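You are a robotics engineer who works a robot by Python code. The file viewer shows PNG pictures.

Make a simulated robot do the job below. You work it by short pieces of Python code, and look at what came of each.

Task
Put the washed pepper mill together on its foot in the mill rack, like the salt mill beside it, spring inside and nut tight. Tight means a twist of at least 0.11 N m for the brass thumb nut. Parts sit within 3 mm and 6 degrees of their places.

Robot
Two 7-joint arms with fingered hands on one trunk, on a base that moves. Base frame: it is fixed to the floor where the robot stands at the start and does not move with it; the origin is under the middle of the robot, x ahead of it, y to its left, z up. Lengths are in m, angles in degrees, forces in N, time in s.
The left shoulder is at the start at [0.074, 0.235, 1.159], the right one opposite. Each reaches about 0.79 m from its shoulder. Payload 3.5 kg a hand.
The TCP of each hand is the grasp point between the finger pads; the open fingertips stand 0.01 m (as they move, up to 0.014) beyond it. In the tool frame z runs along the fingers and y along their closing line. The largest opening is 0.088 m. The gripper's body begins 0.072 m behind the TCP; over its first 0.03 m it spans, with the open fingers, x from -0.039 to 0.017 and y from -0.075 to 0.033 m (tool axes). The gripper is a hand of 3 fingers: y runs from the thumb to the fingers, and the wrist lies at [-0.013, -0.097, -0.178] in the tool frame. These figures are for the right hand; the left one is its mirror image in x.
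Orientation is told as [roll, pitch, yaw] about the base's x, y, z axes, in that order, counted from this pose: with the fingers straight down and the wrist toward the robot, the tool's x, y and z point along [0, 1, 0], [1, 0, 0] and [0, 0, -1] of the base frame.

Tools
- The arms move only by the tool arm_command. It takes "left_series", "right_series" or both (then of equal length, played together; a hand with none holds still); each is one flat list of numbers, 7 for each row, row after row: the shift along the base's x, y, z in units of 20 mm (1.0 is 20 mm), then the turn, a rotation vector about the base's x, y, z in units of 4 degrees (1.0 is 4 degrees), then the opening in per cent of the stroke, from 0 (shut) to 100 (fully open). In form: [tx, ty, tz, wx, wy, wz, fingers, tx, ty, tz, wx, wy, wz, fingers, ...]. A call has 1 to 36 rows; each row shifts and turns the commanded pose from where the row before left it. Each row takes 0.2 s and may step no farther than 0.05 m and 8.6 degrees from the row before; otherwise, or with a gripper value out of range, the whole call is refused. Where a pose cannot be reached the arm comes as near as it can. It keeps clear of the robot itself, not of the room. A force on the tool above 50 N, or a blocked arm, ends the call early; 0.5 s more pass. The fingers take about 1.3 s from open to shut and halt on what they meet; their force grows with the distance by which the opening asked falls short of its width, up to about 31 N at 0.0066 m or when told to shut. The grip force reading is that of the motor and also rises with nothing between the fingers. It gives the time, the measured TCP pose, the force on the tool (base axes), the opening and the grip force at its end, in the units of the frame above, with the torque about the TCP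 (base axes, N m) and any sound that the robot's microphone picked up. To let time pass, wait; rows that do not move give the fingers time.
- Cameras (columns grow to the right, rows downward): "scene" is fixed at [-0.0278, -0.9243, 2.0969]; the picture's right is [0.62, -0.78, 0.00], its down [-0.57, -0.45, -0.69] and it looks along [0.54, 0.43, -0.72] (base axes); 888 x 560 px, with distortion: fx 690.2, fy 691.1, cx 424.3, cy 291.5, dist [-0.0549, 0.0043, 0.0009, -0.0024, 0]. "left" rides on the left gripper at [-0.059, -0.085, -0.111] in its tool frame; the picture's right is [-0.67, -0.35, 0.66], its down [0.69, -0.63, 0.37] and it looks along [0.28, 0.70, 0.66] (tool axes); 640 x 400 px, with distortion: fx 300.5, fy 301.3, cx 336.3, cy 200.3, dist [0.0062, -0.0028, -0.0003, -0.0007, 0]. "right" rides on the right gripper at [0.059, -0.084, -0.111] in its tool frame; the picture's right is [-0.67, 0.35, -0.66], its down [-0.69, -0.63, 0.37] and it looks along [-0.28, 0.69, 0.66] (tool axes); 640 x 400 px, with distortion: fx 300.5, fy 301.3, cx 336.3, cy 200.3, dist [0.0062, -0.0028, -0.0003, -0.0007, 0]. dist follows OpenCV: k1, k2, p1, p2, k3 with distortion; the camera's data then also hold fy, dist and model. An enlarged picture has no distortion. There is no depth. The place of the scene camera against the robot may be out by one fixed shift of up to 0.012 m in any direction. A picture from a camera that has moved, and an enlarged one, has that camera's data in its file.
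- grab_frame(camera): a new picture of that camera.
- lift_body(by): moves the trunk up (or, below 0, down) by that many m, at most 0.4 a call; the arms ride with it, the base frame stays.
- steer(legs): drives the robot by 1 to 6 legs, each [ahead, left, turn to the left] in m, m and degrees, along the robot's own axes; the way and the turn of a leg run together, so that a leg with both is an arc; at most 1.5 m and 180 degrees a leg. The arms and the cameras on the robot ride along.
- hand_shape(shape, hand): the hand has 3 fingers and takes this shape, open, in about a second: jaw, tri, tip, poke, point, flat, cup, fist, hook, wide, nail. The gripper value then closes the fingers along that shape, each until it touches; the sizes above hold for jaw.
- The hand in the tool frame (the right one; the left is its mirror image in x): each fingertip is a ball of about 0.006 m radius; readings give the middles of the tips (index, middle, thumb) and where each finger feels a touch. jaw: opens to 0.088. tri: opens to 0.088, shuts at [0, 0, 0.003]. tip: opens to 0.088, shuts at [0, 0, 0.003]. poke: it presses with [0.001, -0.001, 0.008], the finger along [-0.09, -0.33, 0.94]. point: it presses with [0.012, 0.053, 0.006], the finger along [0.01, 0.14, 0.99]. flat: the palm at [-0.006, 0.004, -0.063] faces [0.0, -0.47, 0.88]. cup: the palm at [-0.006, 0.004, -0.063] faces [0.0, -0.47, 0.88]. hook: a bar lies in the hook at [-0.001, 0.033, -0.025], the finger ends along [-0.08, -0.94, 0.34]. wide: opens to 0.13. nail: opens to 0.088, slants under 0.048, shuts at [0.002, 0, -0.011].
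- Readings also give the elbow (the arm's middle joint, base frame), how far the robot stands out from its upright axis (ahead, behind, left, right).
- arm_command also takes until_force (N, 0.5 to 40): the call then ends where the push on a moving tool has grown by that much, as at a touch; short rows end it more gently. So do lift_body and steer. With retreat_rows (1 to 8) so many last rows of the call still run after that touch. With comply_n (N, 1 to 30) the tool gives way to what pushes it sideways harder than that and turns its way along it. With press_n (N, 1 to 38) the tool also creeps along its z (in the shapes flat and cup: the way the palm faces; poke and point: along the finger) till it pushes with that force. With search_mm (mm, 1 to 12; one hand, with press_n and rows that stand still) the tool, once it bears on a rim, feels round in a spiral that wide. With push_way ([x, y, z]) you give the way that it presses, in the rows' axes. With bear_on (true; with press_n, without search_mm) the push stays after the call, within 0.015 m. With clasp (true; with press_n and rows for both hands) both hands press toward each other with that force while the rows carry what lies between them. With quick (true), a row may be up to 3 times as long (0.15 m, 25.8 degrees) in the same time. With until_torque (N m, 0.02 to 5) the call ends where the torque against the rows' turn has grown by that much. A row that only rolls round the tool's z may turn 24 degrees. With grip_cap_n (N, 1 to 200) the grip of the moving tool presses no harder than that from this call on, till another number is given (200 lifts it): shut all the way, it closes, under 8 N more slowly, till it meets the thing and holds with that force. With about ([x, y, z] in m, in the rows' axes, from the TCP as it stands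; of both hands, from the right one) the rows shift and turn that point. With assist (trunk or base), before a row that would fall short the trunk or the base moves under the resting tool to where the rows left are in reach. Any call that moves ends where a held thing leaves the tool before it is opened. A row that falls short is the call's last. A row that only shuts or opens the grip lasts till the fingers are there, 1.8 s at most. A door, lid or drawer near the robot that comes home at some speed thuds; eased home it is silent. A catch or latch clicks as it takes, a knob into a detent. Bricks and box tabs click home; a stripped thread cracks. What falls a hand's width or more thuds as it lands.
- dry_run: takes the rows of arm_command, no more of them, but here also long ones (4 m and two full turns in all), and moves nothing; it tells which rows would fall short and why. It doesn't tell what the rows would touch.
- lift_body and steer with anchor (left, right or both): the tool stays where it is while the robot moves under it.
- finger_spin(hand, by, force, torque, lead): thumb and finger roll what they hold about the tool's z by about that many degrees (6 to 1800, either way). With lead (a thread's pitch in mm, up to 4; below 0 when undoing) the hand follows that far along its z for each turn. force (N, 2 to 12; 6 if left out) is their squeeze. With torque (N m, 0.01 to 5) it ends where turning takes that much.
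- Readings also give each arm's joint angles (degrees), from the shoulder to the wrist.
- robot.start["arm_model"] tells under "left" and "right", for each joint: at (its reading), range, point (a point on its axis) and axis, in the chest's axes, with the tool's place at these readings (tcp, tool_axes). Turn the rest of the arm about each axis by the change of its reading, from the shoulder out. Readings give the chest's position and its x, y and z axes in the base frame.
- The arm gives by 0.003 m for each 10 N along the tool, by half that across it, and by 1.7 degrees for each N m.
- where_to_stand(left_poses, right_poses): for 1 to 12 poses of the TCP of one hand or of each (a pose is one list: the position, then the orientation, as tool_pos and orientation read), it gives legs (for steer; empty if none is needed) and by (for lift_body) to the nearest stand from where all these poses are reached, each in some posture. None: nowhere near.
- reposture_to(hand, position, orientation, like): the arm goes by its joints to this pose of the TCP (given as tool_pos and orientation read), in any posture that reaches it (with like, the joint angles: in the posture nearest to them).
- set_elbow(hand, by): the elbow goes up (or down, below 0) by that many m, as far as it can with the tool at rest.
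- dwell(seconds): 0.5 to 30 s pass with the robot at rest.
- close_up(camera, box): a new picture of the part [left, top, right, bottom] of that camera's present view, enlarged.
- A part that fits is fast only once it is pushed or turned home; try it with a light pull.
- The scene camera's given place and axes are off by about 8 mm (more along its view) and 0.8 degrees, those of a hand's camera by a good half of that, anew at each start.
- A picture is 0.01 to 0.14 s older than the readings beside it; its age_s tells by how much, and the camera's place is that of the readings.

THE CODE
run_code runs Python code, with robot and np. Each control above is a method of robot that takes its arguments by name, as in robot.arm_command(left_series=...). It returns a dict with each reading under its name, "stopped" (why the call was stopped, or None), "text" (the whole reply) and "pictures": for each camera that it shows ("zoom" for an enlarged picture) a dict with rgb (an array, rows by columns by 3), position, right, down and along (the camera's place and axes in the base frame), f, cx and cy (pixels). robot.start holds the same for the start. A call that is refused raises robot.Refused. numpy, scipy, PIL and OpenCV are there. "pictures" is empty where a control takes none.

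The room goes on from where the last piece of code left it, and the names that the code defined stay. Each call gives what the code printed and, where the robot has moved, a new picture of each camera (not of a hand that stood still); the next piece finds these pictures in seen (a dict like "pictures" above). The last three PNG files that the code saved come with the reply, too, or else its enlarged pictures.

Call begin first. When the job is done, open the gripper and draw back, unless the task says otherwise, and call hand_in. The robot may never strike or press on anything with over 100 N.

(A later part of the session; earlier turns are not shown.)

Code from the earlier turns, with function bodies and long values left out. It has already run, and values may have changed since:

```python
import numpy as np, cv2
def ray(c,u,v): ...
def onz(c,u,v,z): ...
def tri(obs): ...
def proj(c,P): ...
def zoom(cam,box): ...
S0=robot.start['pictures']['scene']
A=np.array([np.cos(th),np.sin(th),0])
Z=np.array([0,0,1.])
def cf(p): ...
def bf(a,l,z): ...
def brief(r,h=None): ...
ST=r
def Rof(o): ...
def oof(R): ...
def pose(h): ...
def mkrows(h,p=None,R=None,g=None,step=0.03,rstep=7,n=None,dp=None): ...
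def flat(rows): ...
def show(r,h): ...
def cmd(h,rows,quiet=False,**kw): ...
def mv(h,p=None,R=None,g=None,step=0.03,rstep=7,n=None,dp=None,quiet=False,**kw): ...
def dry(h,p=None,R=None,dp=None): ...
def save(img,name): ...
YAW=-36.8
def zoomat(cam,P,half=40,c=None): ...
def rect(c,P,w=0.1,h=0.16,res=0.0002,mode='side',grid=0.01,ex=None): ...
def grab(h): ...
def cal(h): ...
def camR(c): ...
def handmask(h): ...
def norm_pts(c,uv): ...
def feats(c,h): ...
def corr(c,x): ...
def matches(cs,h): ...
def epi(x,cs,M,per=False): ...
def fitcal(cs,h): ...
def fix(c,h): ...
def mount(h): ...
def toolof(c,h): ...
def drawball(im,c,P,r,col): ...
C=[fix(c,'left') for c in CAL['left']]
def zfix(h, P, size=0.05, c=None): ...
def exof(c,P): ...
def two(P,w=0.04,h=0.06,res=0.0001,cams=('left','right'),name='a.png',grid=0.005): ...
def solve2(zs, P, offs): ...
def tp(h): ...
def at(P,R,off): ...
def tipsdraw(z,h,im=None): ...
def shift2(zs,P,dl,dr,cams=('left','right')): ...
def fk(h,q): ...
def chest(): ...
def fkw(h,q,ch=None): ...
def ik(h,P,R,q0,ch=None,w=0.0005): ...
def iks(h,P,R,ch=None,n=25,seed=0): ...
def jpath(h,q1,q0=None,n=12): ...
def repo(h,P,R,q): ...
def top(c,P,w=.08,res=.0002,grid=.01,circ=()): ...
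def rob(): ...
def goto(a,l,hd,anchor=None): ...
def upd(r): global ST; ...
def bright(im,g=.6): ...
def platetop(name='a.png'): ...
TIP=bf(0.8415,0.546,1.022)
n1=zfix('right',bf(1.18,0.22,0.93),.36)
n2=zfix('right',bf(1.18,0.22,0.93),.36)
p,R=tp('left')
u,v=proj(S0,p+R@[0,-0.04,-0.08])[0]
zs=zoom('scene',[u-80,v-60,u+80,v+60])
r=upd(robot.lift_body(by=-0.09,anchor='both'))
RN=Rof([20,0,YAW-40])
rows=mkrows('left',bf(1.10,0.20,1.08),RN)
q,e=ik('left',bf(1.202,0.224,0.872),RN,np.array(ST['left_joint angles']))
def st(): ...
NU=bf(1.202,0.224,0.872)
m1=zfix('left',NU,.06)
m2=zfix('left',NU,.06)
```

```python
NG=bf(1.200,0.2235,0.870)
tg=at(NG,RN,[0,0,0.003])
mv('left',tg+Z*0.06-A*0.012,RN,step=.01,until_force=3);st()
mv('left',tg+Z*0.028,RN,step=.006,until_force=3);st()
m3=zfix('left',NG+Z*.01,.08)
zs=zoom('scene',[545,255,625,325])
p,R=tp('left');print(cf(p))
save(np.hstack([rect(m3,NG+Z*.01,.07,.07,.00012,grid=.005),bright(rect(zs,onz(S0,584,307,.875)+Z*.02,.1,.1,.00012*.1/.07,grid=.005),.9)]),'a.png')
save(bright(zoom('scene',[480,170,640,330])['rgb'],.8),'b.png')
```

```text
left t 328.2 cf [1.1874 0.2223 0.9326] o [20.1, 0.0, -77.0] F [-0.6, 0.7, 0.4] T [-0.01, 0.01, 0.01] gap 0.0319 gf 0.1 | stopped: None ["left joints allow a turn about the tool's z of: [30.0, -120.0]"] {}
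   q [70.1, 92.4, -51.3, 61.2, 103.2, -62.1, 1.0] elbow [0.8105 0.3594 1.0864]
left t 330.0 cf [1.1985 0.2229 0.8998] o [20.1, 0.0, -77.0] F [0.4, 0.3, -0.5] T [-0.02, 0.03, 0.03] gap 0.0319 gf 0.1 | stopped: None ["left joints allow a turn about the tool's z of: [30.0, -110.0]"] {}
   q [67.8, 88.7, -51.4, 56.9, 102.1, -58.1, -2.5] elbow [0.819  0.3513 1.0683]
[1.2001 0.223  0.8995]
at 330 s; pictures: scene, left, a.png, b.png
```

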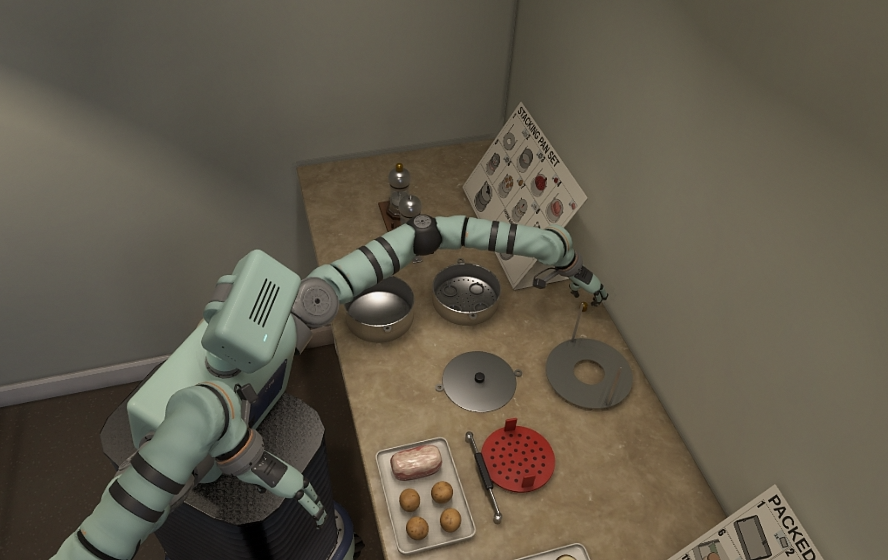

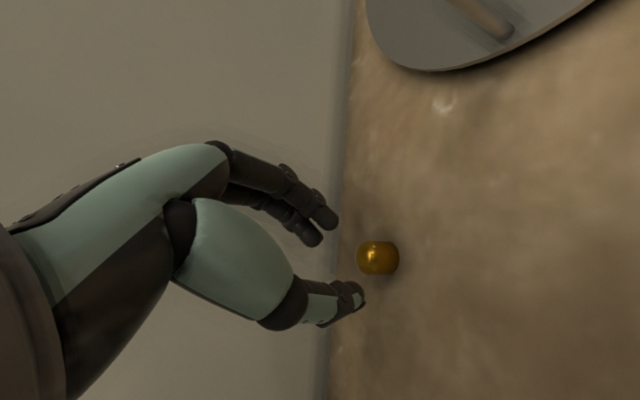

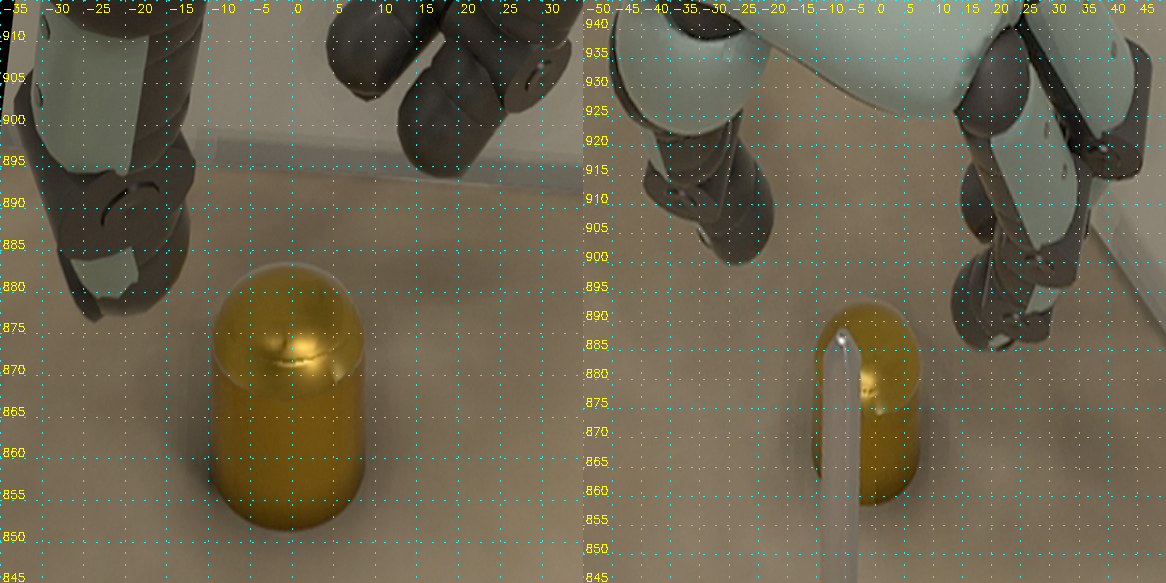

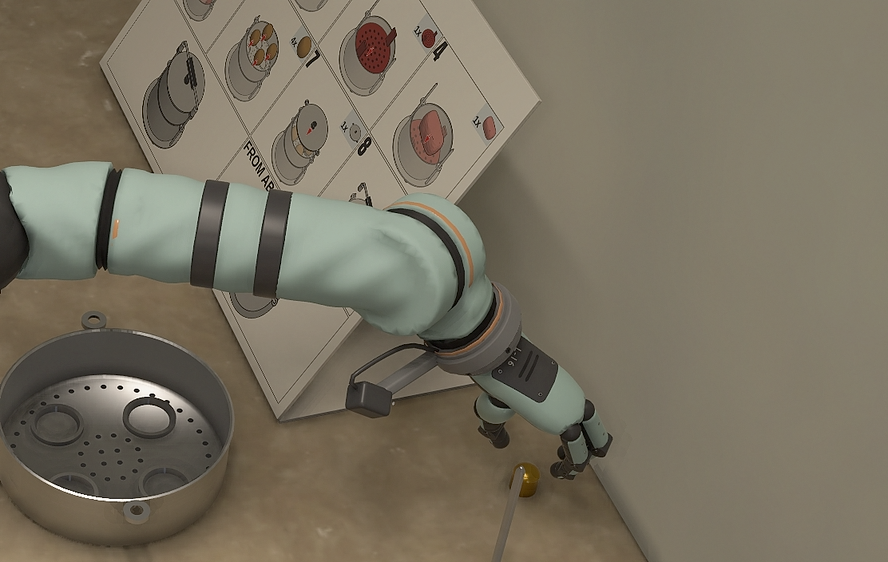

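```python
NG=bf(1.2022,0.2242,0.869)
tg=at(NG,RN,[0,-0.0003,0.003])
mv('left',dp=tg-tp('left')[0],R=RN,step=.003,until_force=2.5);st()
m3=zfix('left',NG+Z*.01,.08)
zs=zoom('scene',[545,255,625,325])
p,R=tp('left');print(cf(p),cf(tg))
save(np.hstack([rect(m3,NG+Z*.01,.07,.07,.00012,grid=.005),bright(rect(zs,onz(S0,584,307,.875)+Z*.01,.1,.1,.00012*.1/.07,grid=.005),.9)]),'a.png')
```

```text
left t 332.3 cf [1.2001 0.2211 0.8721] o [19.5, -0.3, -77.0] F [-1.0, -0.1, 0.1] T [0.0, 0.0, -0.01] gap 0.0319 gf 0.0 | stopped: None ["left joints allow a turn about the tool's z of: [30.0, -110.0]"] {}
   q [67.0, 88.2, -55.0, 56.8, 102.7, -53.0, -3.4] elbow [0.8197 0.3468 1.0627]
[1.2    0.221  0.8728] [1.2018 0.2232 0.8718]
at 332 s; pictures: scene, left, a.png
```

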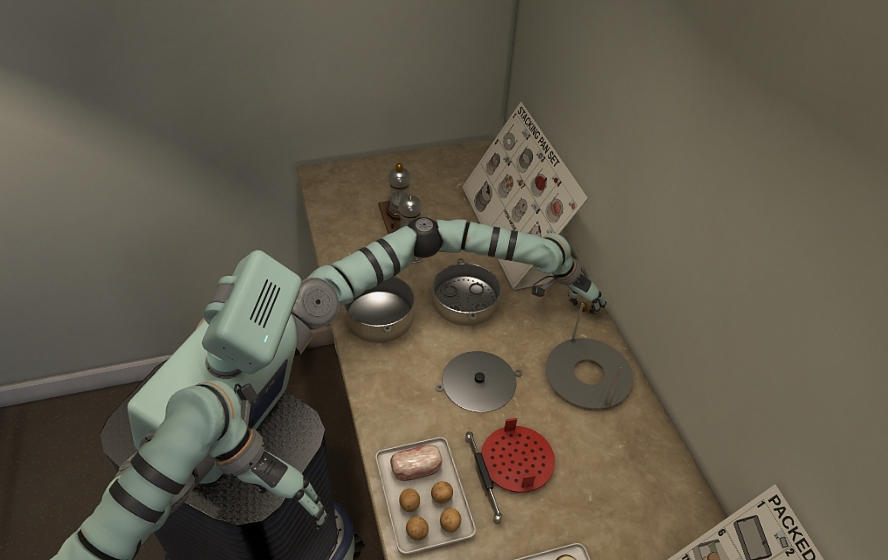

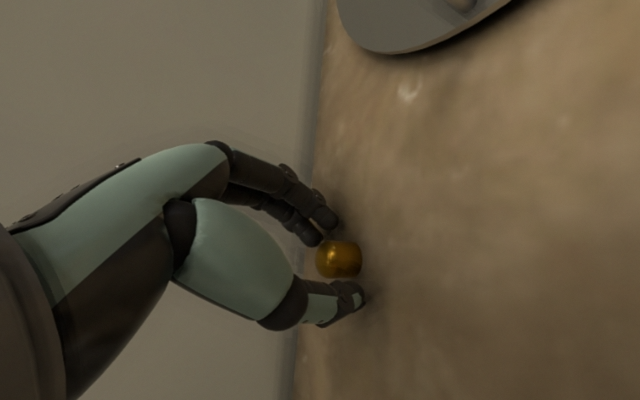

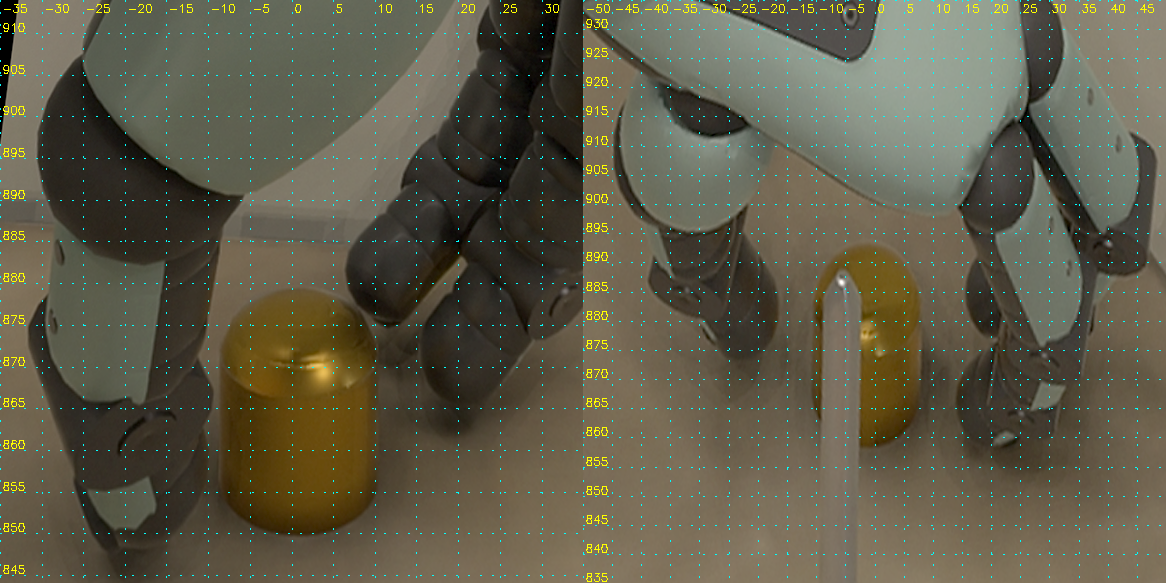

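```python
mv('left',dp=bf(0.0015,0.0014,0),n=1)
cmd('left',[[0,0,0,0,0,0,0]]*4,grip_cap_n=6)
print(ST['left_fingertips'])
cmd('left',[[0,0,0,0,0,0,0]]*5,grip_cap_n=7)
print(ST['left_fingertips'])
mv('left',dp=Z*0.01-A*0.002,step=.002)
print(ST['left_fingertips'])
m3=zfix('left',NG+Z*.01,.08)
zs=zoom('scene',[545,255,625,325])
save(np.hstack([rect(m3,NG+Z*.01,.07,.07,.00012,grid=.005),bright(rect(zs,onz(S0,584,307,.875)+Z*.01,.1,.1,.00012*.1/.07,grid=.005),.9)]),'a.png')
```

```text
left t 332.9 cf [1.2014 0.2227 0.8724] o [19.5, -0.3, -77.0] F [-0.4, -0.4, 0.7] T [-0.01, 0.03, 0.0] gap 0.0319 gf 0.0 | stopped: None ["left joints allow a turn about the tool's z of: [20.0, -110.0]"] {'left_touch': [[-0.0093, 0.0229, 0.0099], None, None]}
left t 334.8 cf [1.2013 0.2228 0.8726] o [19.5, -0.3, -77.0] F [-1.2, -0.5, 1.3] T [-0.04, -0.01, -0.01] gap 0.0134 gf 5.9 | stopped: None ["left joints allow a turn about the tool's z of: [20.0, -110.0]"] {'left_mean force': [-0.09, -0.18, 0.84], 'left_touch': [[-0.0073, 0.0095, 0.0051], [0.005, 0.0066, 0.0019], [-0.0017, -0.0078, 0.0016]]}
[[-0.0073, 0.0134, 0.0027], [0.0087, 0.0101, 0.0034], [-0.0004, -0.0123, 0.0022]]
left t 335.9 cf [1.2012 0.223  0.8727] o [19.5, -0.3, -77.0] F [0.2, 0.5, 0.9] T [0.03, 0.02, 0.03] gap 0.0118 gf 6.6 | stopped: None ["left joints allow a turn about the tool's z of: [20.0, -110.0]"] {'left_mean force': [-0.62, -0.21, 0.82], 'left_touch': [[-0.007, 0.0101, 0.0032], [0.0063, 0.0063, 0.0022], [-0.0014, -0.0077, 0.0014]]}
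[[-0.0073, 0.0134, 0.0027], [0.0087, 0.0101, 0.0034], [-0.0004, -0.0123, 0.0022]]
left t 337.6 cf [1.1996 0.2245 0.8831] o [19.7, -0.1, -77.0] F [0.4, -0.3, -0.1] T [-0.01, 0.02, -0.04] gap 0.0129 gf 7.2 | stopped: None ["left joints allow a turn about the tool's z of: [30.0, -110.0]"] {'left_touch': [[-0.0064, 0.0087, 0.0026], [0.0062, 0.0068, 0.0031], [-0.0012, -0.0081, 0.0017]]}
[[-0.0073, 0.0134, 0.0027], [0.0087, 0.0101, 0.0034], [-0.0004, -0.0123, 0.0022]]
at 338 s; pictures: scene, left, a.png
```

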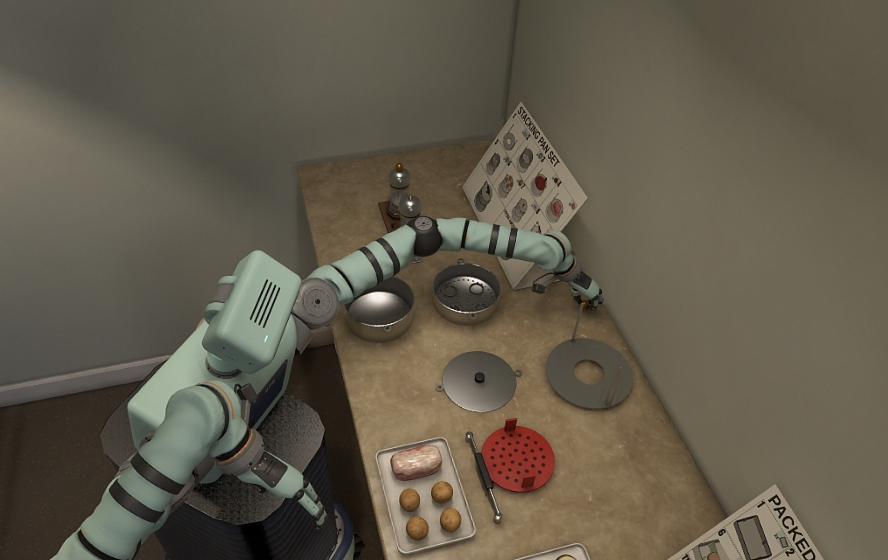

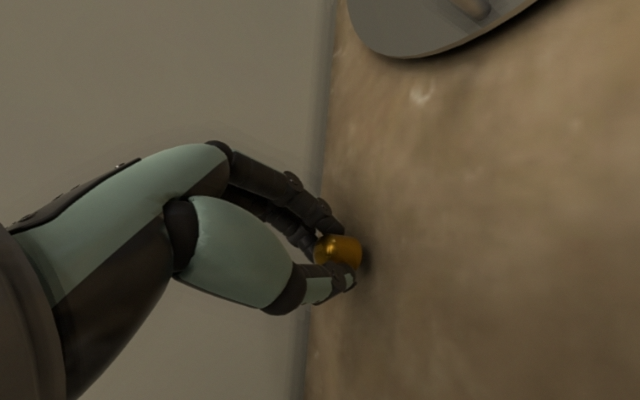

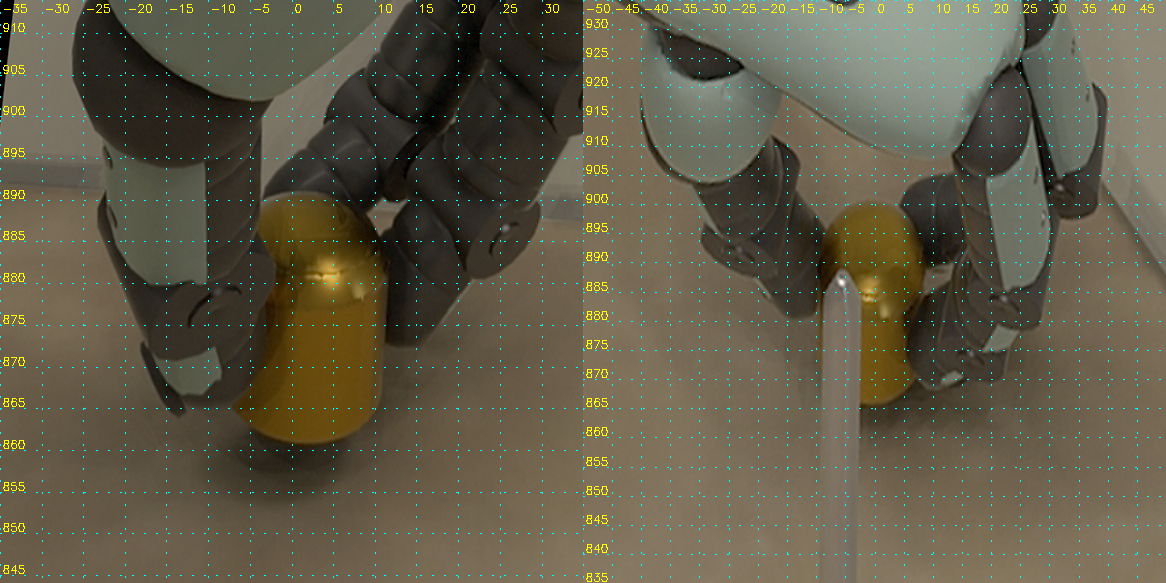

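```python
mv('left',bf(1.187,0.223,0.93),RN,step=.008,until_force=4);st()
mv('left',bf(1.15,0.223,0.99),RN,step=.012);print(ST['left_fingertips'])
mv('left',bf(1.06,0.19,1.07),RN,step=.02)
mv('left',bf(0.92,0.0,1.10),Rof([20,0,YAW-55]),step=.02);st()
r=upd(robot.lift_body(by=0.09));show(r,'left');print(ST['left_fingertips'])
```

```text
left t 339.9 cf [1.1865 0.2216 0.9291] o [19.9, 0.1, -76.5] F [-0.6, 0.6, -0.6] T [-0.01, 0.0, 0.01] gap 0.0138 gf 7.3 | stopped: None ["left joints allow a turn about the tool's z of: [30.0, -120.0]"] {'left_touch': [[-0.0056, 0.0094, 0.0032], [0.0065, 0.0071, 0.0019], [-0.0008, -0.0079, 0.0021]]}
   q [71.0, 93.0, -53.4, 62.1, 103.2, -61.4, 2.1] elbow [0.8146 0.3618 1.0863]
left t 341.6 cf [1.1507 0.2238 0.9909] o [19.9, 0.0, -77.0] F [-0.1, 0.1, -0.3] T [-0.01, 0.0, -0.06] gap 0.0138 gf 6.7 | stopped: None ["left joints allow a turn about the tool's z of: [50.0, -140.0]"] {'left_touch': [[-0.0058, 0.0086, 0.0032], [0.0063, 0.0053, 0.002], [-0.0009, -0.0087, 0.0016]]}
[[-0.0073, 0.0134, 0.0027], [0.0087, 0.0101, 0.0034], [-0.0004, -0.0123, 0.0022]]
left t 343.5 cf [1.0598 0.1888 1.0685] o [20.0, -0.1, -76.5] F [-0.1, 0.0, -0.4] T [0.02, -0.01, -0.02] gap 0.013 gf 4.9 | stopped: None ["left joints allow a turn about the tool's z of: [70.0, -90.0]"] {'left_touch': [[-0.0067, 0.0091, 0.0029], [0.0049, 0.0054, 0.0018], [-0.0013, -0.0077, 0.0021]]}
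left t 347.0 cf [0.9196 0.0008 1.1003] o [20.3, -0.2, -91.9] F [-0.7, -0.5, -0.3] T [0.0, -0.01, 0.03] gap 0.013 gf 5.4 | stopped: None ["left joints allow a turn about the tool's z of: [70.0, -100.0]"] {'left_touch': [[-0.0072, 0.0086, 0.0026], [0.0046, 0.0066, 0.0018], [-0.0014, -0.0082, 0.0017]]}
   q [101.9, 86.7, -46.6, 110.5, 117.3, -114.7, 62.8] elbow [0.8188 0.3098 1.1433]
left t 348.7 cf [ 0.9211 -0.0009  1.1878] o [20.5, 0.0, -91.7] F [-0.1, 1.2, -0.1] T [-0.04, 0.0, 0.03] gap 0.0128 gf 5.2 | stopped: None [] {'left_touch': [[-0.007, 0.0091, 0.0028], [0.0051, 0.0063, 0.0029], [-0.0014, -0.0078, 0.0023]]}
[[-0.0073, 0.0134, 0.0027], [0.0076, 0.0094, 0.0024], [0.0004, -0.0138, 0.0022]]
at 349 s; pictures: scene, right, left
```

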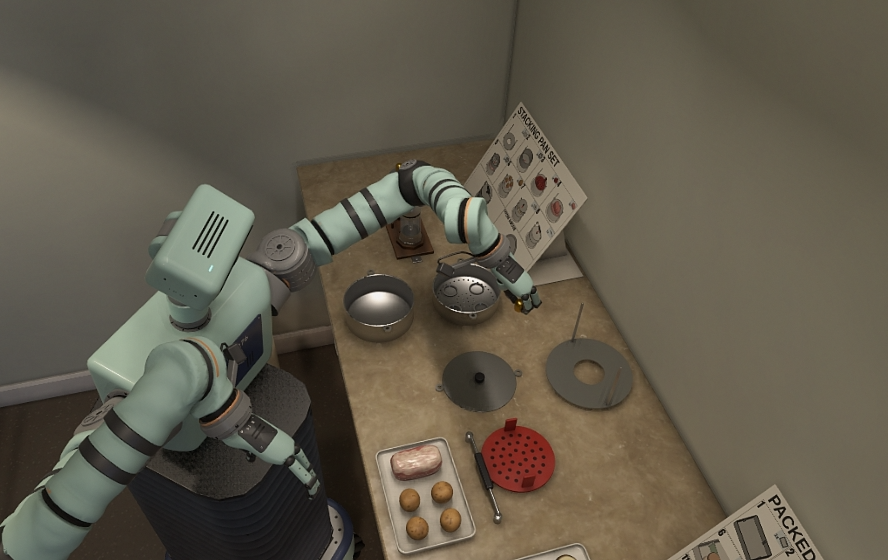

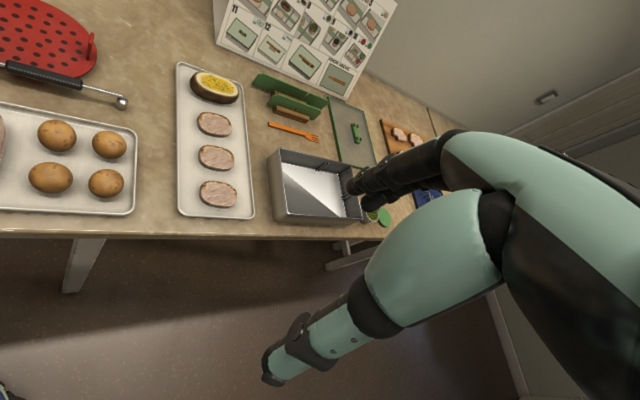

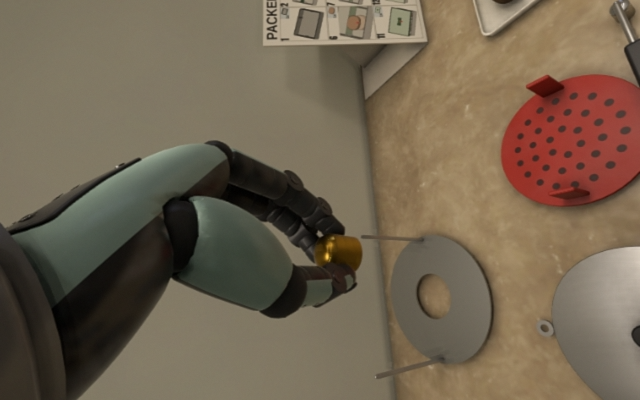

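```python
goto(0.27,0.13,-40)
goto(rob()[0],rob()[1],0)
goto(0.265,0.29,0)
show(ST,'left');st();print(ST['left_fingertips'])
RN2=Rof([20,0,YAW-15])
mv('left',bf(0.72,0.54,1.08),RN2,step=.02);st()
dry('left',bf(0.715,0.54,0.872),RN2)
```

```text
steer None [  0.268   0.124 -40.   ] ['stands out: [0.575, 0.256, 0.538, 0.52]']
steer None [0.266 0.13  0.1  ] ['stands out: [0.579, 0.254, 0.538, 0.52]']
steer None [0.269 0.292 0.   ] ['stands out: [0.579, 0.253, 0.541, 0.517]']
left t 354.5 cf [0.8029 0.598  1.1899] o [20.1, -0.1, -51.8] F [0.1, 0.3, -0.9] T [-0.03, -0.03, 0.0] gap 0.0128 gf 4.6 | stopped: None [] {'left_touch': [[-0.0064, 0.0094, 0.0035], [0.0043, 0.0061, 0.0014], [-0.0006, -0.0086, 0.0024]]}
   q [96.6, 80.8, -52.7, 103.5, 111.1, -108.2, 57.1] elbow [0.5108 0.7595 1.2441]
[[-0.0073, 0.0134, 0.0027], [0.0076, 0.0094, 0.0024], [0.0004, -0.0138, 0.0022]]
left t 356.5 cf [0.7189 0.5372 1.0817] o [20.2, -0.2, -51.8] F [-0.2, -0.2, -0.5] T [0.01, 0.02, 0.01] gap 0.0125 gf 7.2 | stopped: None ["left joints allow a turn about the tool's z of: [100.0, -80.0]"] {'left_touch': [[-0.0063, 0.0086, 0.003], [0.0053, 0.0054, 0.0021], [-0.0007, -0.0082, 0.0019]]}
   q [88.8, 84.8, -57.5, 133.6, 102.0, -104.6, 82.2] elbow [0.4911 0.7768 1.2255]
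every row is in reach
left fingertips at the last pose, as now bent (base frame): [[0.901, -0.009, 0.866], [0.909, 0.002, 0.872], [0.89, 0.014, 0.87]]
at 357 s; pictures: scene, right, left
```

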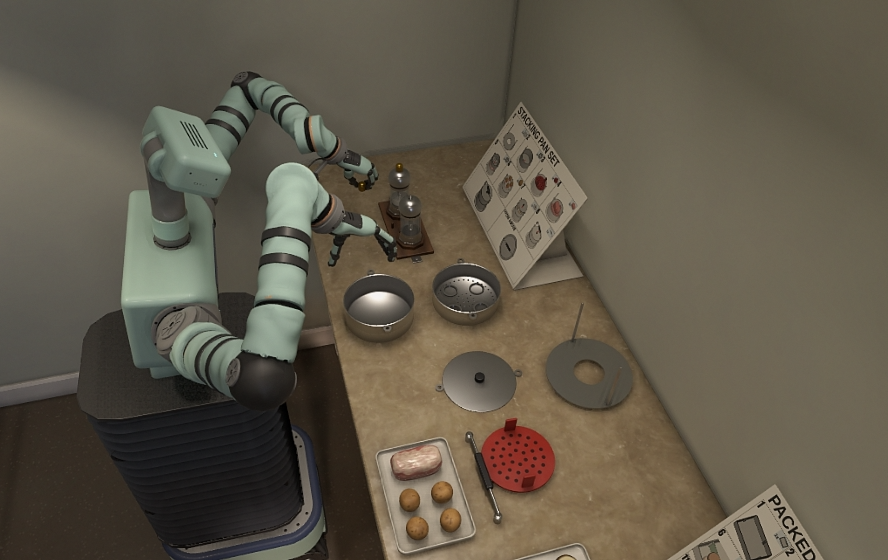

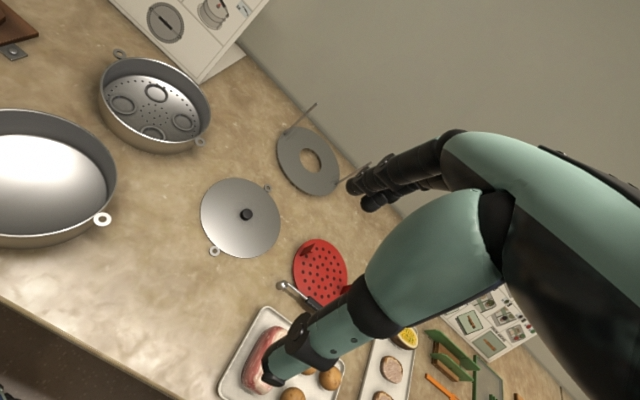

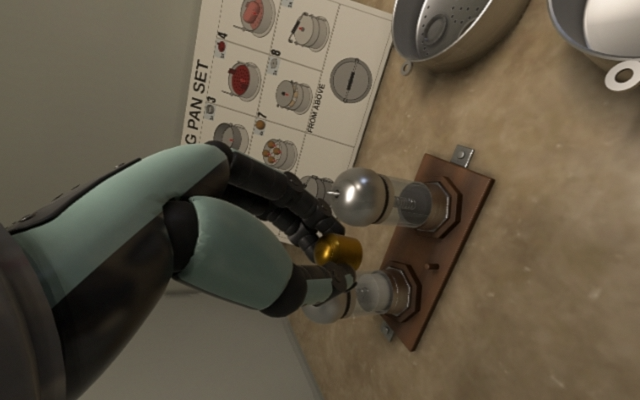

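```python
mv('left',bf(0.715,0.565,0.89),RN2,step=.015);st()
mv('left',dp=-Z*0.024,step=.0012,until_force=2)
p,R=tp('left');NP=p+R@[-0.001,0,0.003];print(cf(NP))
m3=zfix('left',NP,.08)
u,v=proj(S0,NP+bf(-.008,0,.008))[0]
zs=zoom('scene',[u-40,v-35,u+40,v+25])
save(np.hstack([rect(m3,NP+Z*.005,.07,.07,.00012,grid=.005),bright(rect(zs,NP+Z*.02,.1,.1,.00012*.1/.07,grid=.005),.9)]),'a.png')
```

```text
left t 359.5 cf [0.7144 0.5673 0.8875] o [19.8, 0.1, -51.7] F [0.6, -0.5, -0.4] T [0.0, 0.01, 0.03] gap 0.011 gf 5.4 | stopped: None ["left joints allow a turn about the tool's z of: [300.0, -50.0]"] {'left_touch': [[-0.0057, 0.0095, 0.0039], [0.0054, 0.0062, 0.002], [-0.0019, -0.0076, 0.0023]]}
   q [58.9, 80.5, -66.2, 134.3, 58.5, -86.1, 83.7] elbow [0.481  0.794  1.1326]
left t 363.6 cf [0.7163 0.565  0.8729] o [19.8, 0.1, -51.7] F [0.1, -1.1, 0.5] T [0.0, -0.01, 0.02] gap 0.0122 gf 4.4 | stopped: stopped in row 18 (left hand): the force on the tool changed by as much as was asked; the commanded pose now lies on the row's line, as far along as the tool got ["left joints allow a turn about the tool's z of: [300.0, -50.0]", "stopped in row 18 (left hand): the force on the tool changed by as much as was asked; the commanded pose now lies on the row's line, as far along as the tool got"] {'left_touch': [[-0.006, 0.0093, 0.0028], [0.0047, 0.0062, 0.002], [-0.0014, -0.0084, 0.0021]]}
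[0.7152 0.566  0.8704]
at 364 s; pictures: scene, left, a.png
```

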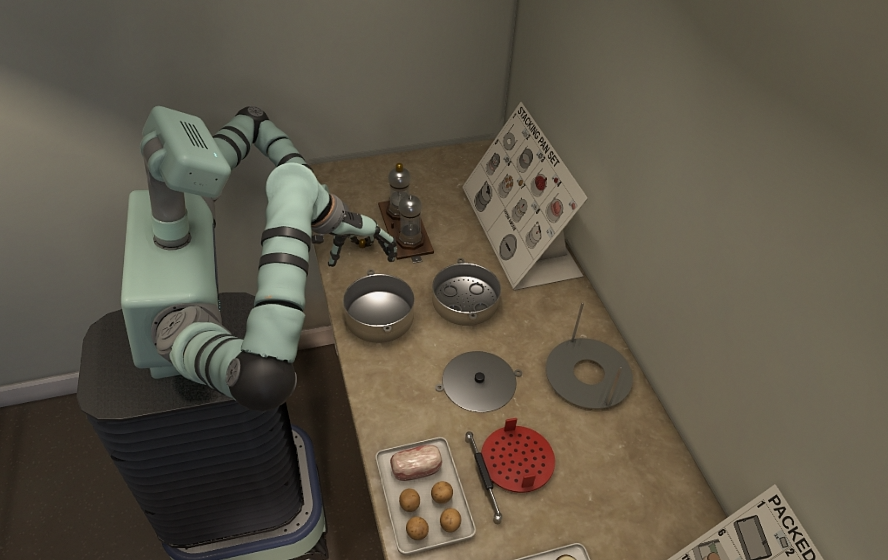

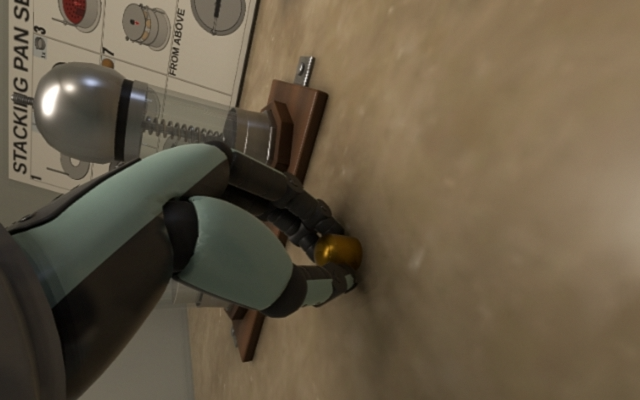

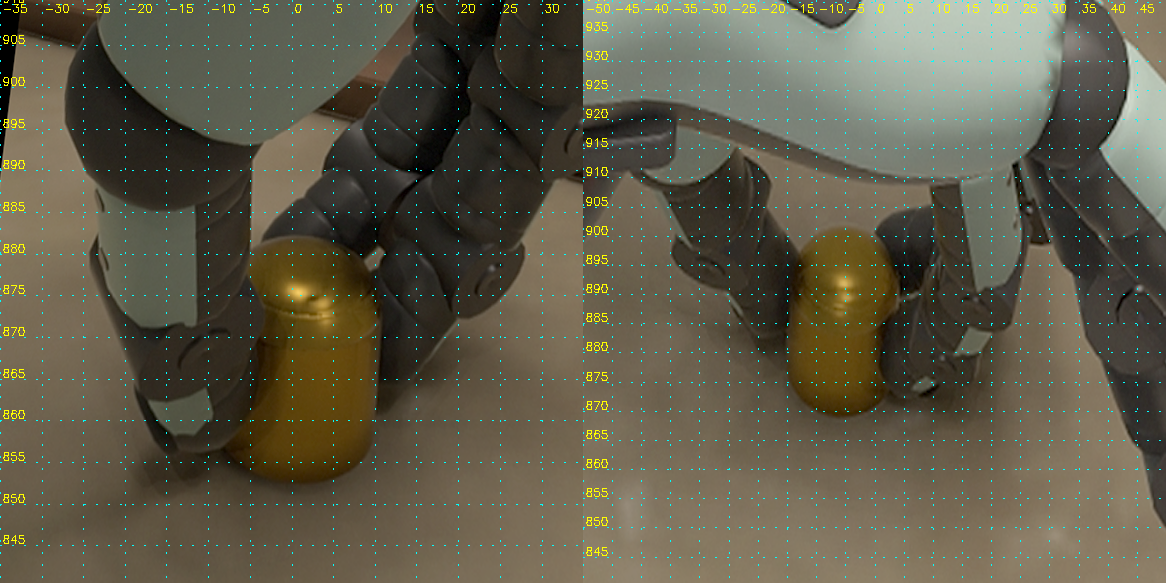

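```python
mv('left',dp=Z*0.0007,n=1)
cmd('left',[[0,0,0,0,0,0,36]]*2)
mv('left',dp=Z*0.04,step=.006)
RU=Rof([0,0,YAW-20])
mv('left',bf(0.715,0.565,0.905),RU,step=.01,rstep=4);st()
mv('right',bf(0.74,0.22,1.15),Rof([0,-15,YAW+25]),step=.02,rstep=5,quiet=True)
mv('right',bf(0.79,0.36,1.05),Rof([0,-15,YAW+58]),step=.02,rstep=5);print(ST['right_joint angles'],cf(ST['right_elbow']))
NP=bf(0.715,0.565,0.872)
za=two(NP+Z*.01,w=.07,h=.07,res=.00012)
```

```text
left t 363.9 cf [0.7162 0.565  0.873 ] o [19.8, 0.1, -51.7] F [-0.1, 0.1, 0.8] T [0.0, 0.0, -0.01] gap 0.0124 gf 5.2 | stopped: None ["left joints allow a turn about the tool's z of: [300.0, -50.0]"] {'left_touch': [[-0.0062, 0.0095, 0.003], [0.0049, 0.0063, 0.0021], [-0.0012, -0.008, 0.0017]]}
left t 365.5 cf [0.7163 0.5651 0.8729] o [19.8, 0.1, -51.7] F [-0.9, -0.2, 0.7] T [-0.02, 0.02, -0.06] gap 0.0304 gf 0.1 | stopped: None ["left joints allow a turn about the tool's z of: [300.0, -50.0]"] {'left_mean force': [0.2, 0.02, 0.1]}
left t 367.2 cf [0.7151 0.5668 0.9127] o [19.8, 0.1, -51.7] F [-0.7, -0.6, 0.1] T [0.02, -0.03, -0.01] gap 0.0304 gf 0.2 | stopped: None ["left joints allow a turn about the tool's z of: [300.0, -50.0]"] {}
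left t 368.7 cf [0.7154 0.5638 0.9061] o [0.2, 0.0, -57.0] F [-0.1, 0.7, 0.9] T [0.01, -0.01, 0.02] gap 0.0304 gf 0.0 | stopped: None ["left joints allow a turn about the tool's z of: [140.0, -70.0]"] {}
   q [55.3, 91.2, -60.4, 129.0, 70.2, -52.6, 61.7] elbow [0.4394 0.8093 1.1679]
right t 374.8 cf [0.7921 0.3604 1.0482] o [0.4, -15.0, 21.0] F [0.1, 0.0, 0.0] T [0.04, 0.0, 0.02] gap 0.0877 gf 0.0 | stopped: None ["right joints allow a turn about the tool's z of: [180.0, 0.0]"] {}
[94.4, 42.9, -68.7, 99.6, -120.4, 52.1, -166.6] [ 0.6322 -0.0359  1.1785]
left ex(cf) [ 0.2684 -0.9633] elev 50.5 dist 0.17
right ex(cf) [ 0.994  -0.1096] elev 42.9 dist 0.365
at 375 s; pictures: scene, right, left, a.png
```

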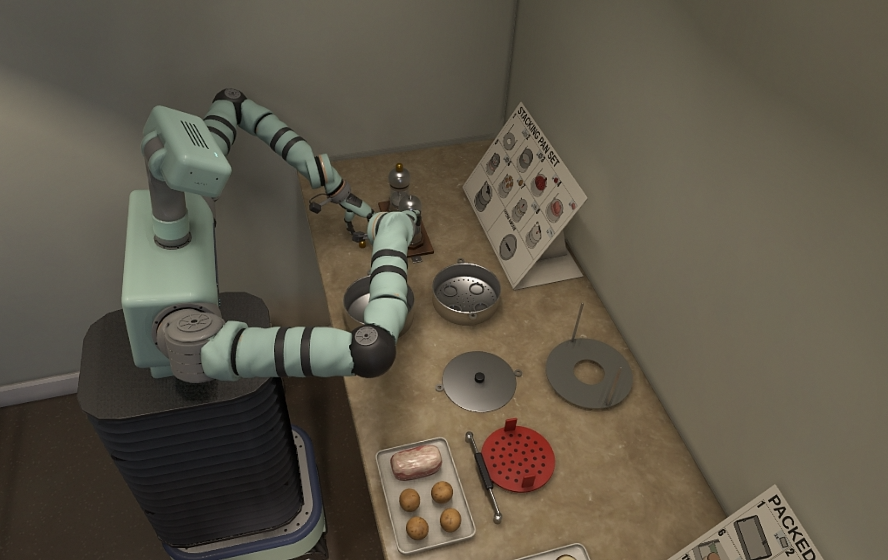

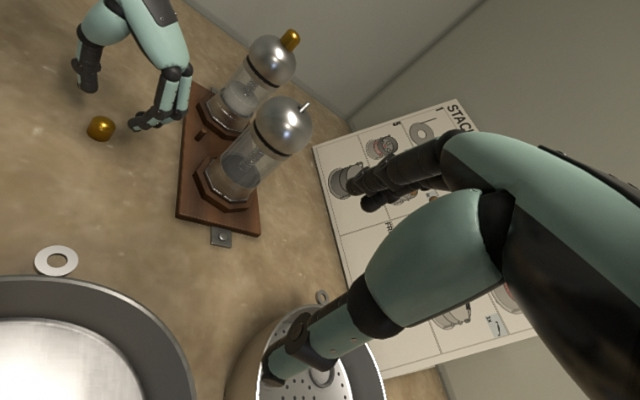

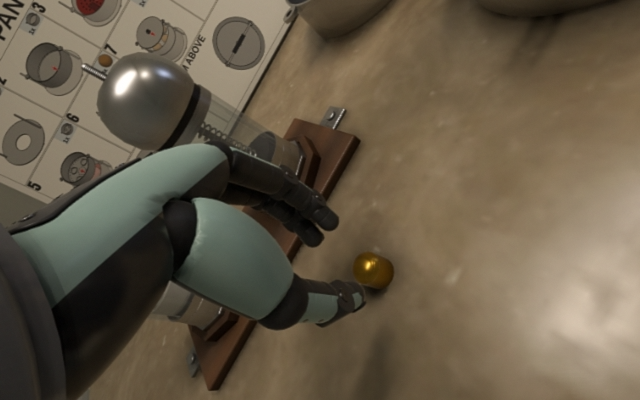

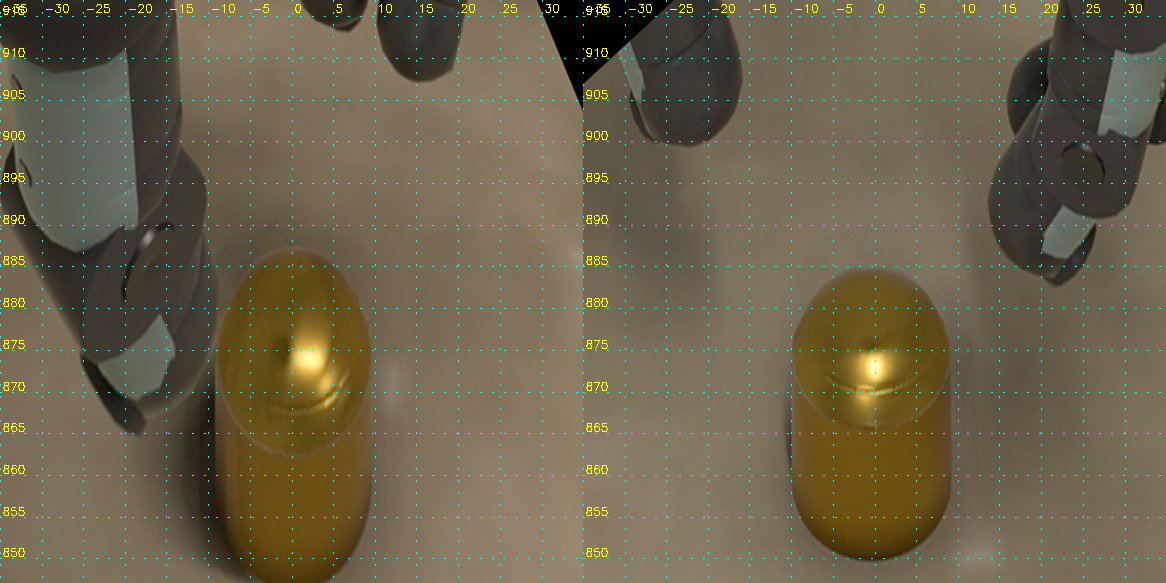

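```python
NG=bf(0.7146,0.5647,0.869)
tg=at(NG,RU,[0,-0.0003,0.003])
mv('left',dp=tg-tp('left')[0],R=RU,step=.004,until_force=2.5)
p,R=tp('left');print(cf(p),cf(tg),ST['left_fingertips'])
za=two(p,w=.07,h=.06,res=.00012)
for k in('left','right'):
    print(k,[round(float((R@t)@exof(za[k],p))*1000,1) for t in ST['left_fingertips']])
```

```text
left t 376.9 cf [0.7153 0.5642 0.8722] o [0.0, 0.0, -56.8] F [0.1, -0.9, 0.1] T [-0.01, 0.01, 0.02] gap 0.0304 gf 0.1 | stopped: None ["left joints allow a turn about the tool's z of: [20.0, -70.0]"] {}
[0.7146 0.5641 0.872 ] [0.7149 0.5646 0.872 ] [[-0.0077, 0.022, 0.0034], [0.007, 0.0217, 0.0028], [0.0001, -0.0224, 0.0033]]
left ex(cf) [ 0.2713 -0.9625] elev 44.7 dist 0.153
right ex(cf) [ 0.9941 -0.1087] elev 44.2 dist 0.372
left [19.1, 7.0, -13.2]
right [19.5, 22.7, -21.7]
at 377 s; pictures: scene, left, a.png
```

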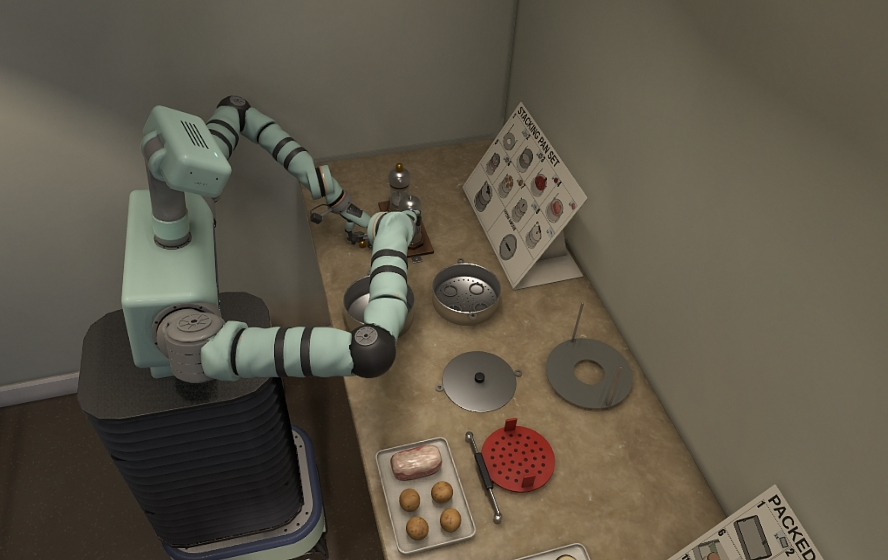

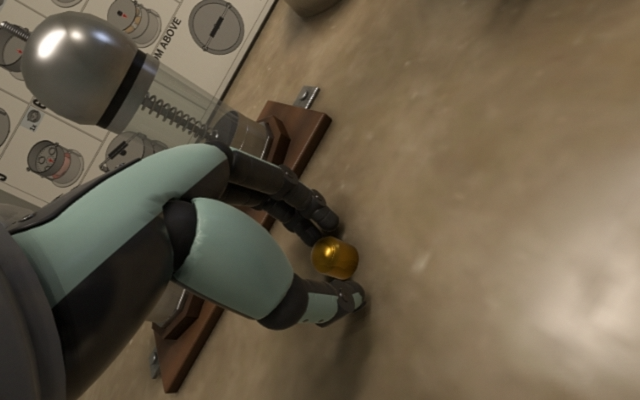

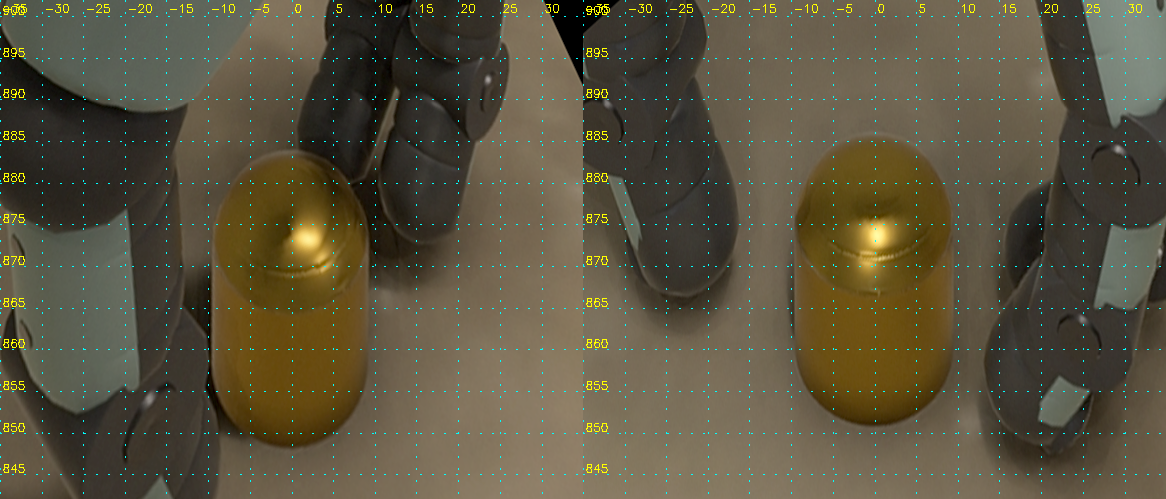

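```python
cmd('left',[[0,0,0,0,0,0,0]]*4,grip_cap_n=6)
cmd('left',[[0,0,0,0,0,0,0]]*6,grip_cap_n=8)
print(ST['left_fingertips'])
mv('left',dp=Z*0.02,step=.004)
mv('left',bf(0.72,0.56,1.08),RU,step=.02);st();print(ST['left_fingertips'])
PV2=bf(0.875,0.345,1.015);RV2=Rof([0,-40,YAW+62])
dry('right',PV2,RV2)
mv('right',PV2,RV2,step=.02,rstep=5);print(ST['right_joint angles'],cf(ST['right_elbow']))
```

```text
left t 379.3 cf [0.7136 0.5633 0.8727] o [0.0, 0.0, -56.8] F [1.2, 0.7, -0.3] T [0.0, 0.01, 0.01] gap 0.011 gf 6.0 | stopped: None ["left joints allow a turn about the tool's z of: [20.0, -70.0]"] {'left_mean force': [-0.01, -0.13, 0.08], 'left_touch': [[-0.0044, 0.0065, 0.004], [0.0051, 0.0074, 0.0031], [0.0003, -0.0093, 0.0023]]}
left t 380.6 cf [0.7136 0.5633 0.8727] o [0.0, 0.0, -56.8] F [0.3, -0.5, -0.1] T [0.0, 0.01, -0.01] gap 0.0098 gf 8.2 | stopped: None ["left joints allow a turn about the tool's z of: [20.0, -70.0]"] {'left_mean force': [0.05, 0.17, -0.02], 'left_touch': [[-0.0038, 0.0082, 0.0035], [0.0047, 0.0088, 0.0038], [0.0004, -0.0079, 0.0026]]}
[[-0.0065, 0.01, 0.0043], [0.0083, 0.0116, 0.004], [0.0013, -0.0129, 0.0019]]
left t 382.2 cf [0.7142 0.5645 0.8918] o [0.1, 0.0, -56.8] F [-0.3, -0.7, -0.7] T [-0.02, 0.03, 0.0] gap 0.0112 gf 7.6 | stopped: None ["left joints allow a turn about the tool's z of: [280.0, -70.0]"] {'left_touch': [[-0.0055, 0.0069, 0.0035], [0.0051, 0.0079, 0.0032], [-0.0002, -0.0085, 0.002]]}
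left t 384.6 cf [0.7178 0.5587 1.0806] o [0.0, 0.0, -56.8] F [-1.0, 0.0, -0.2] T [0.01, 0.0, -0.01] gap 0.0113 gf 7.9 | stopped: None ["left joints allow a turn about the tool's z of: [80.0, -80.0]"] {'left_touch': [[-0.0043, 0.007, 0.0036], [0.0053, 0.0081, 0.0024], [0.0, -0.0092, 0.002]]}
   q [76.5, 98.0, -49.7, 126.3, 110.7, -74.1, 55.0] elbow [0.4256 0.8042 1.2265]
[[-0.0081, 0.0088, 0.0033], [0.0072, 0.0111, 0.0031], [-0.0001, -0.0132, 0.0014]]
every row is in reach
right fingertips at the last pose, as now bent (base frame): [[0.939, -0.227, 1.046], [0.946, -0.239, 1.046], [0.872, -0.264, 0.983]]
right t 386.8 cf [0.8749 0.3444 1.0181] o [0.0, -39.8, 25.0] F [0.2, -0.2, 1.0] T [0.06, -0.01, 0.0] gap 0.0877 gf 0.0 | stopped: None ["right joints allow a turn about the tool's z of: [0.0, -100.0]"] {}
[97.9, 45.0, -95.0, 86.0, -101.8, -8.3, -156.0] [ 0.6275 -0.0451  1.1877]
at 387 s; pictures: scene, right, left
```

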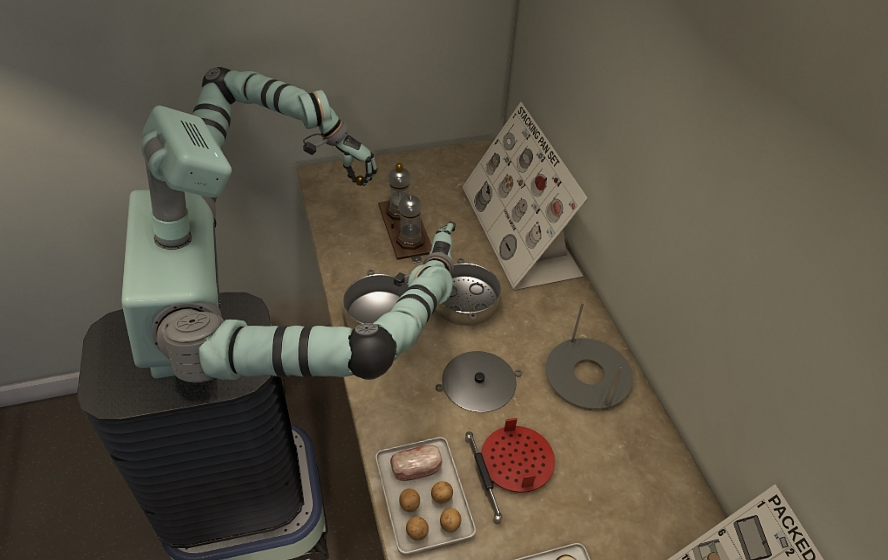

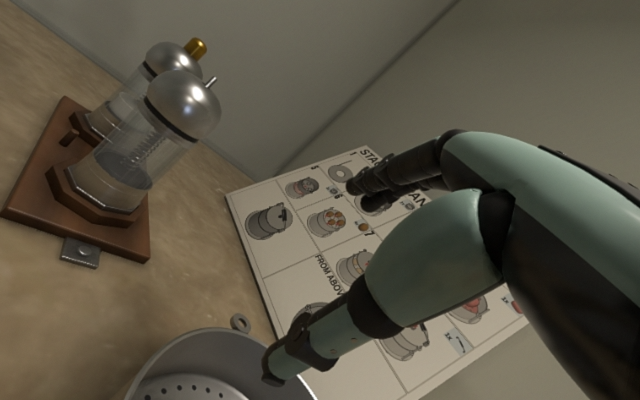

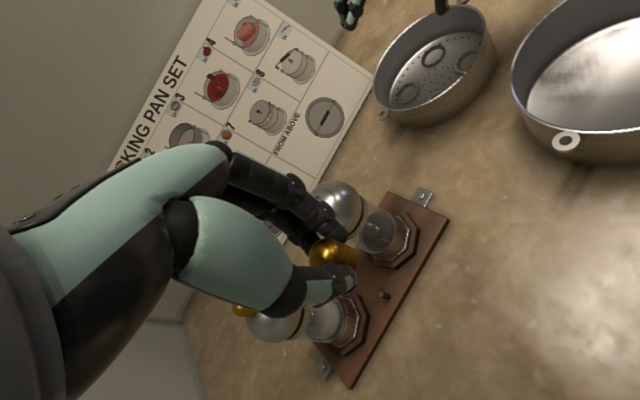

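```python
NB=np.array([0,0,0.0145])
mv('left',at(TIP+Z*0.035,RU,NB),RU,step=.015)
mv('left',at(TIP+Z*0.008,RU,NB),RU,step=.006)
print(ST['left_fingertips'])
PT=bf(0.8415,0.546,1.03)
za=two(PT,w=.04,h=.06,res=.00007,grid=.005)
```

```text
left t 389.1 cf [0.8426 0.5473 1.0707] o [0.0, 0.1, -56.8] F [0.6, 0.0, -0.5] T [0.02, 0.0, 0.01] gap 0.0113 gf 7.8 | stopped: None ["left joints allow a turn about the tool's z of: [80.0, -120.0]"] {'left_touch': [[-0.0047, 0.0066, 0.0031], [0.0049, 0.0075, 0.0041], [-0.0005, -0.0084, 0.0026]]}
left t 390.5 cf [0.8411 0.5453 1.0459] o [0.0, 0.0, -56.8] F [-0.5, 0.2, -0.4] T [-0.01, 0.03, 0.03] gap 0.0113 gf 7.7 | stopped: None ["left joints allow a turn about the tool's z of: [90.0, -130.0]"] {'left_touch': [[-0.0048, 0.0077, 0.0031], [0.0057, 0.0073, 0.0036], [0.0005, -0.0086, 0.0023]]}
[[-0.0081, 0.0088, 0.0033], [0.0072, 0.0111, 0.0031], [-0.0001, -0.0132, 0.0014]]
left ex(cf) [ 0.2835 -0.959 ] elev 48.7 dist 0.163
right ex(cf) [ 0.9629 -0.2698] elev 3.0 dist 0.303
at 390 s; pictures: scene, left, a.png
```

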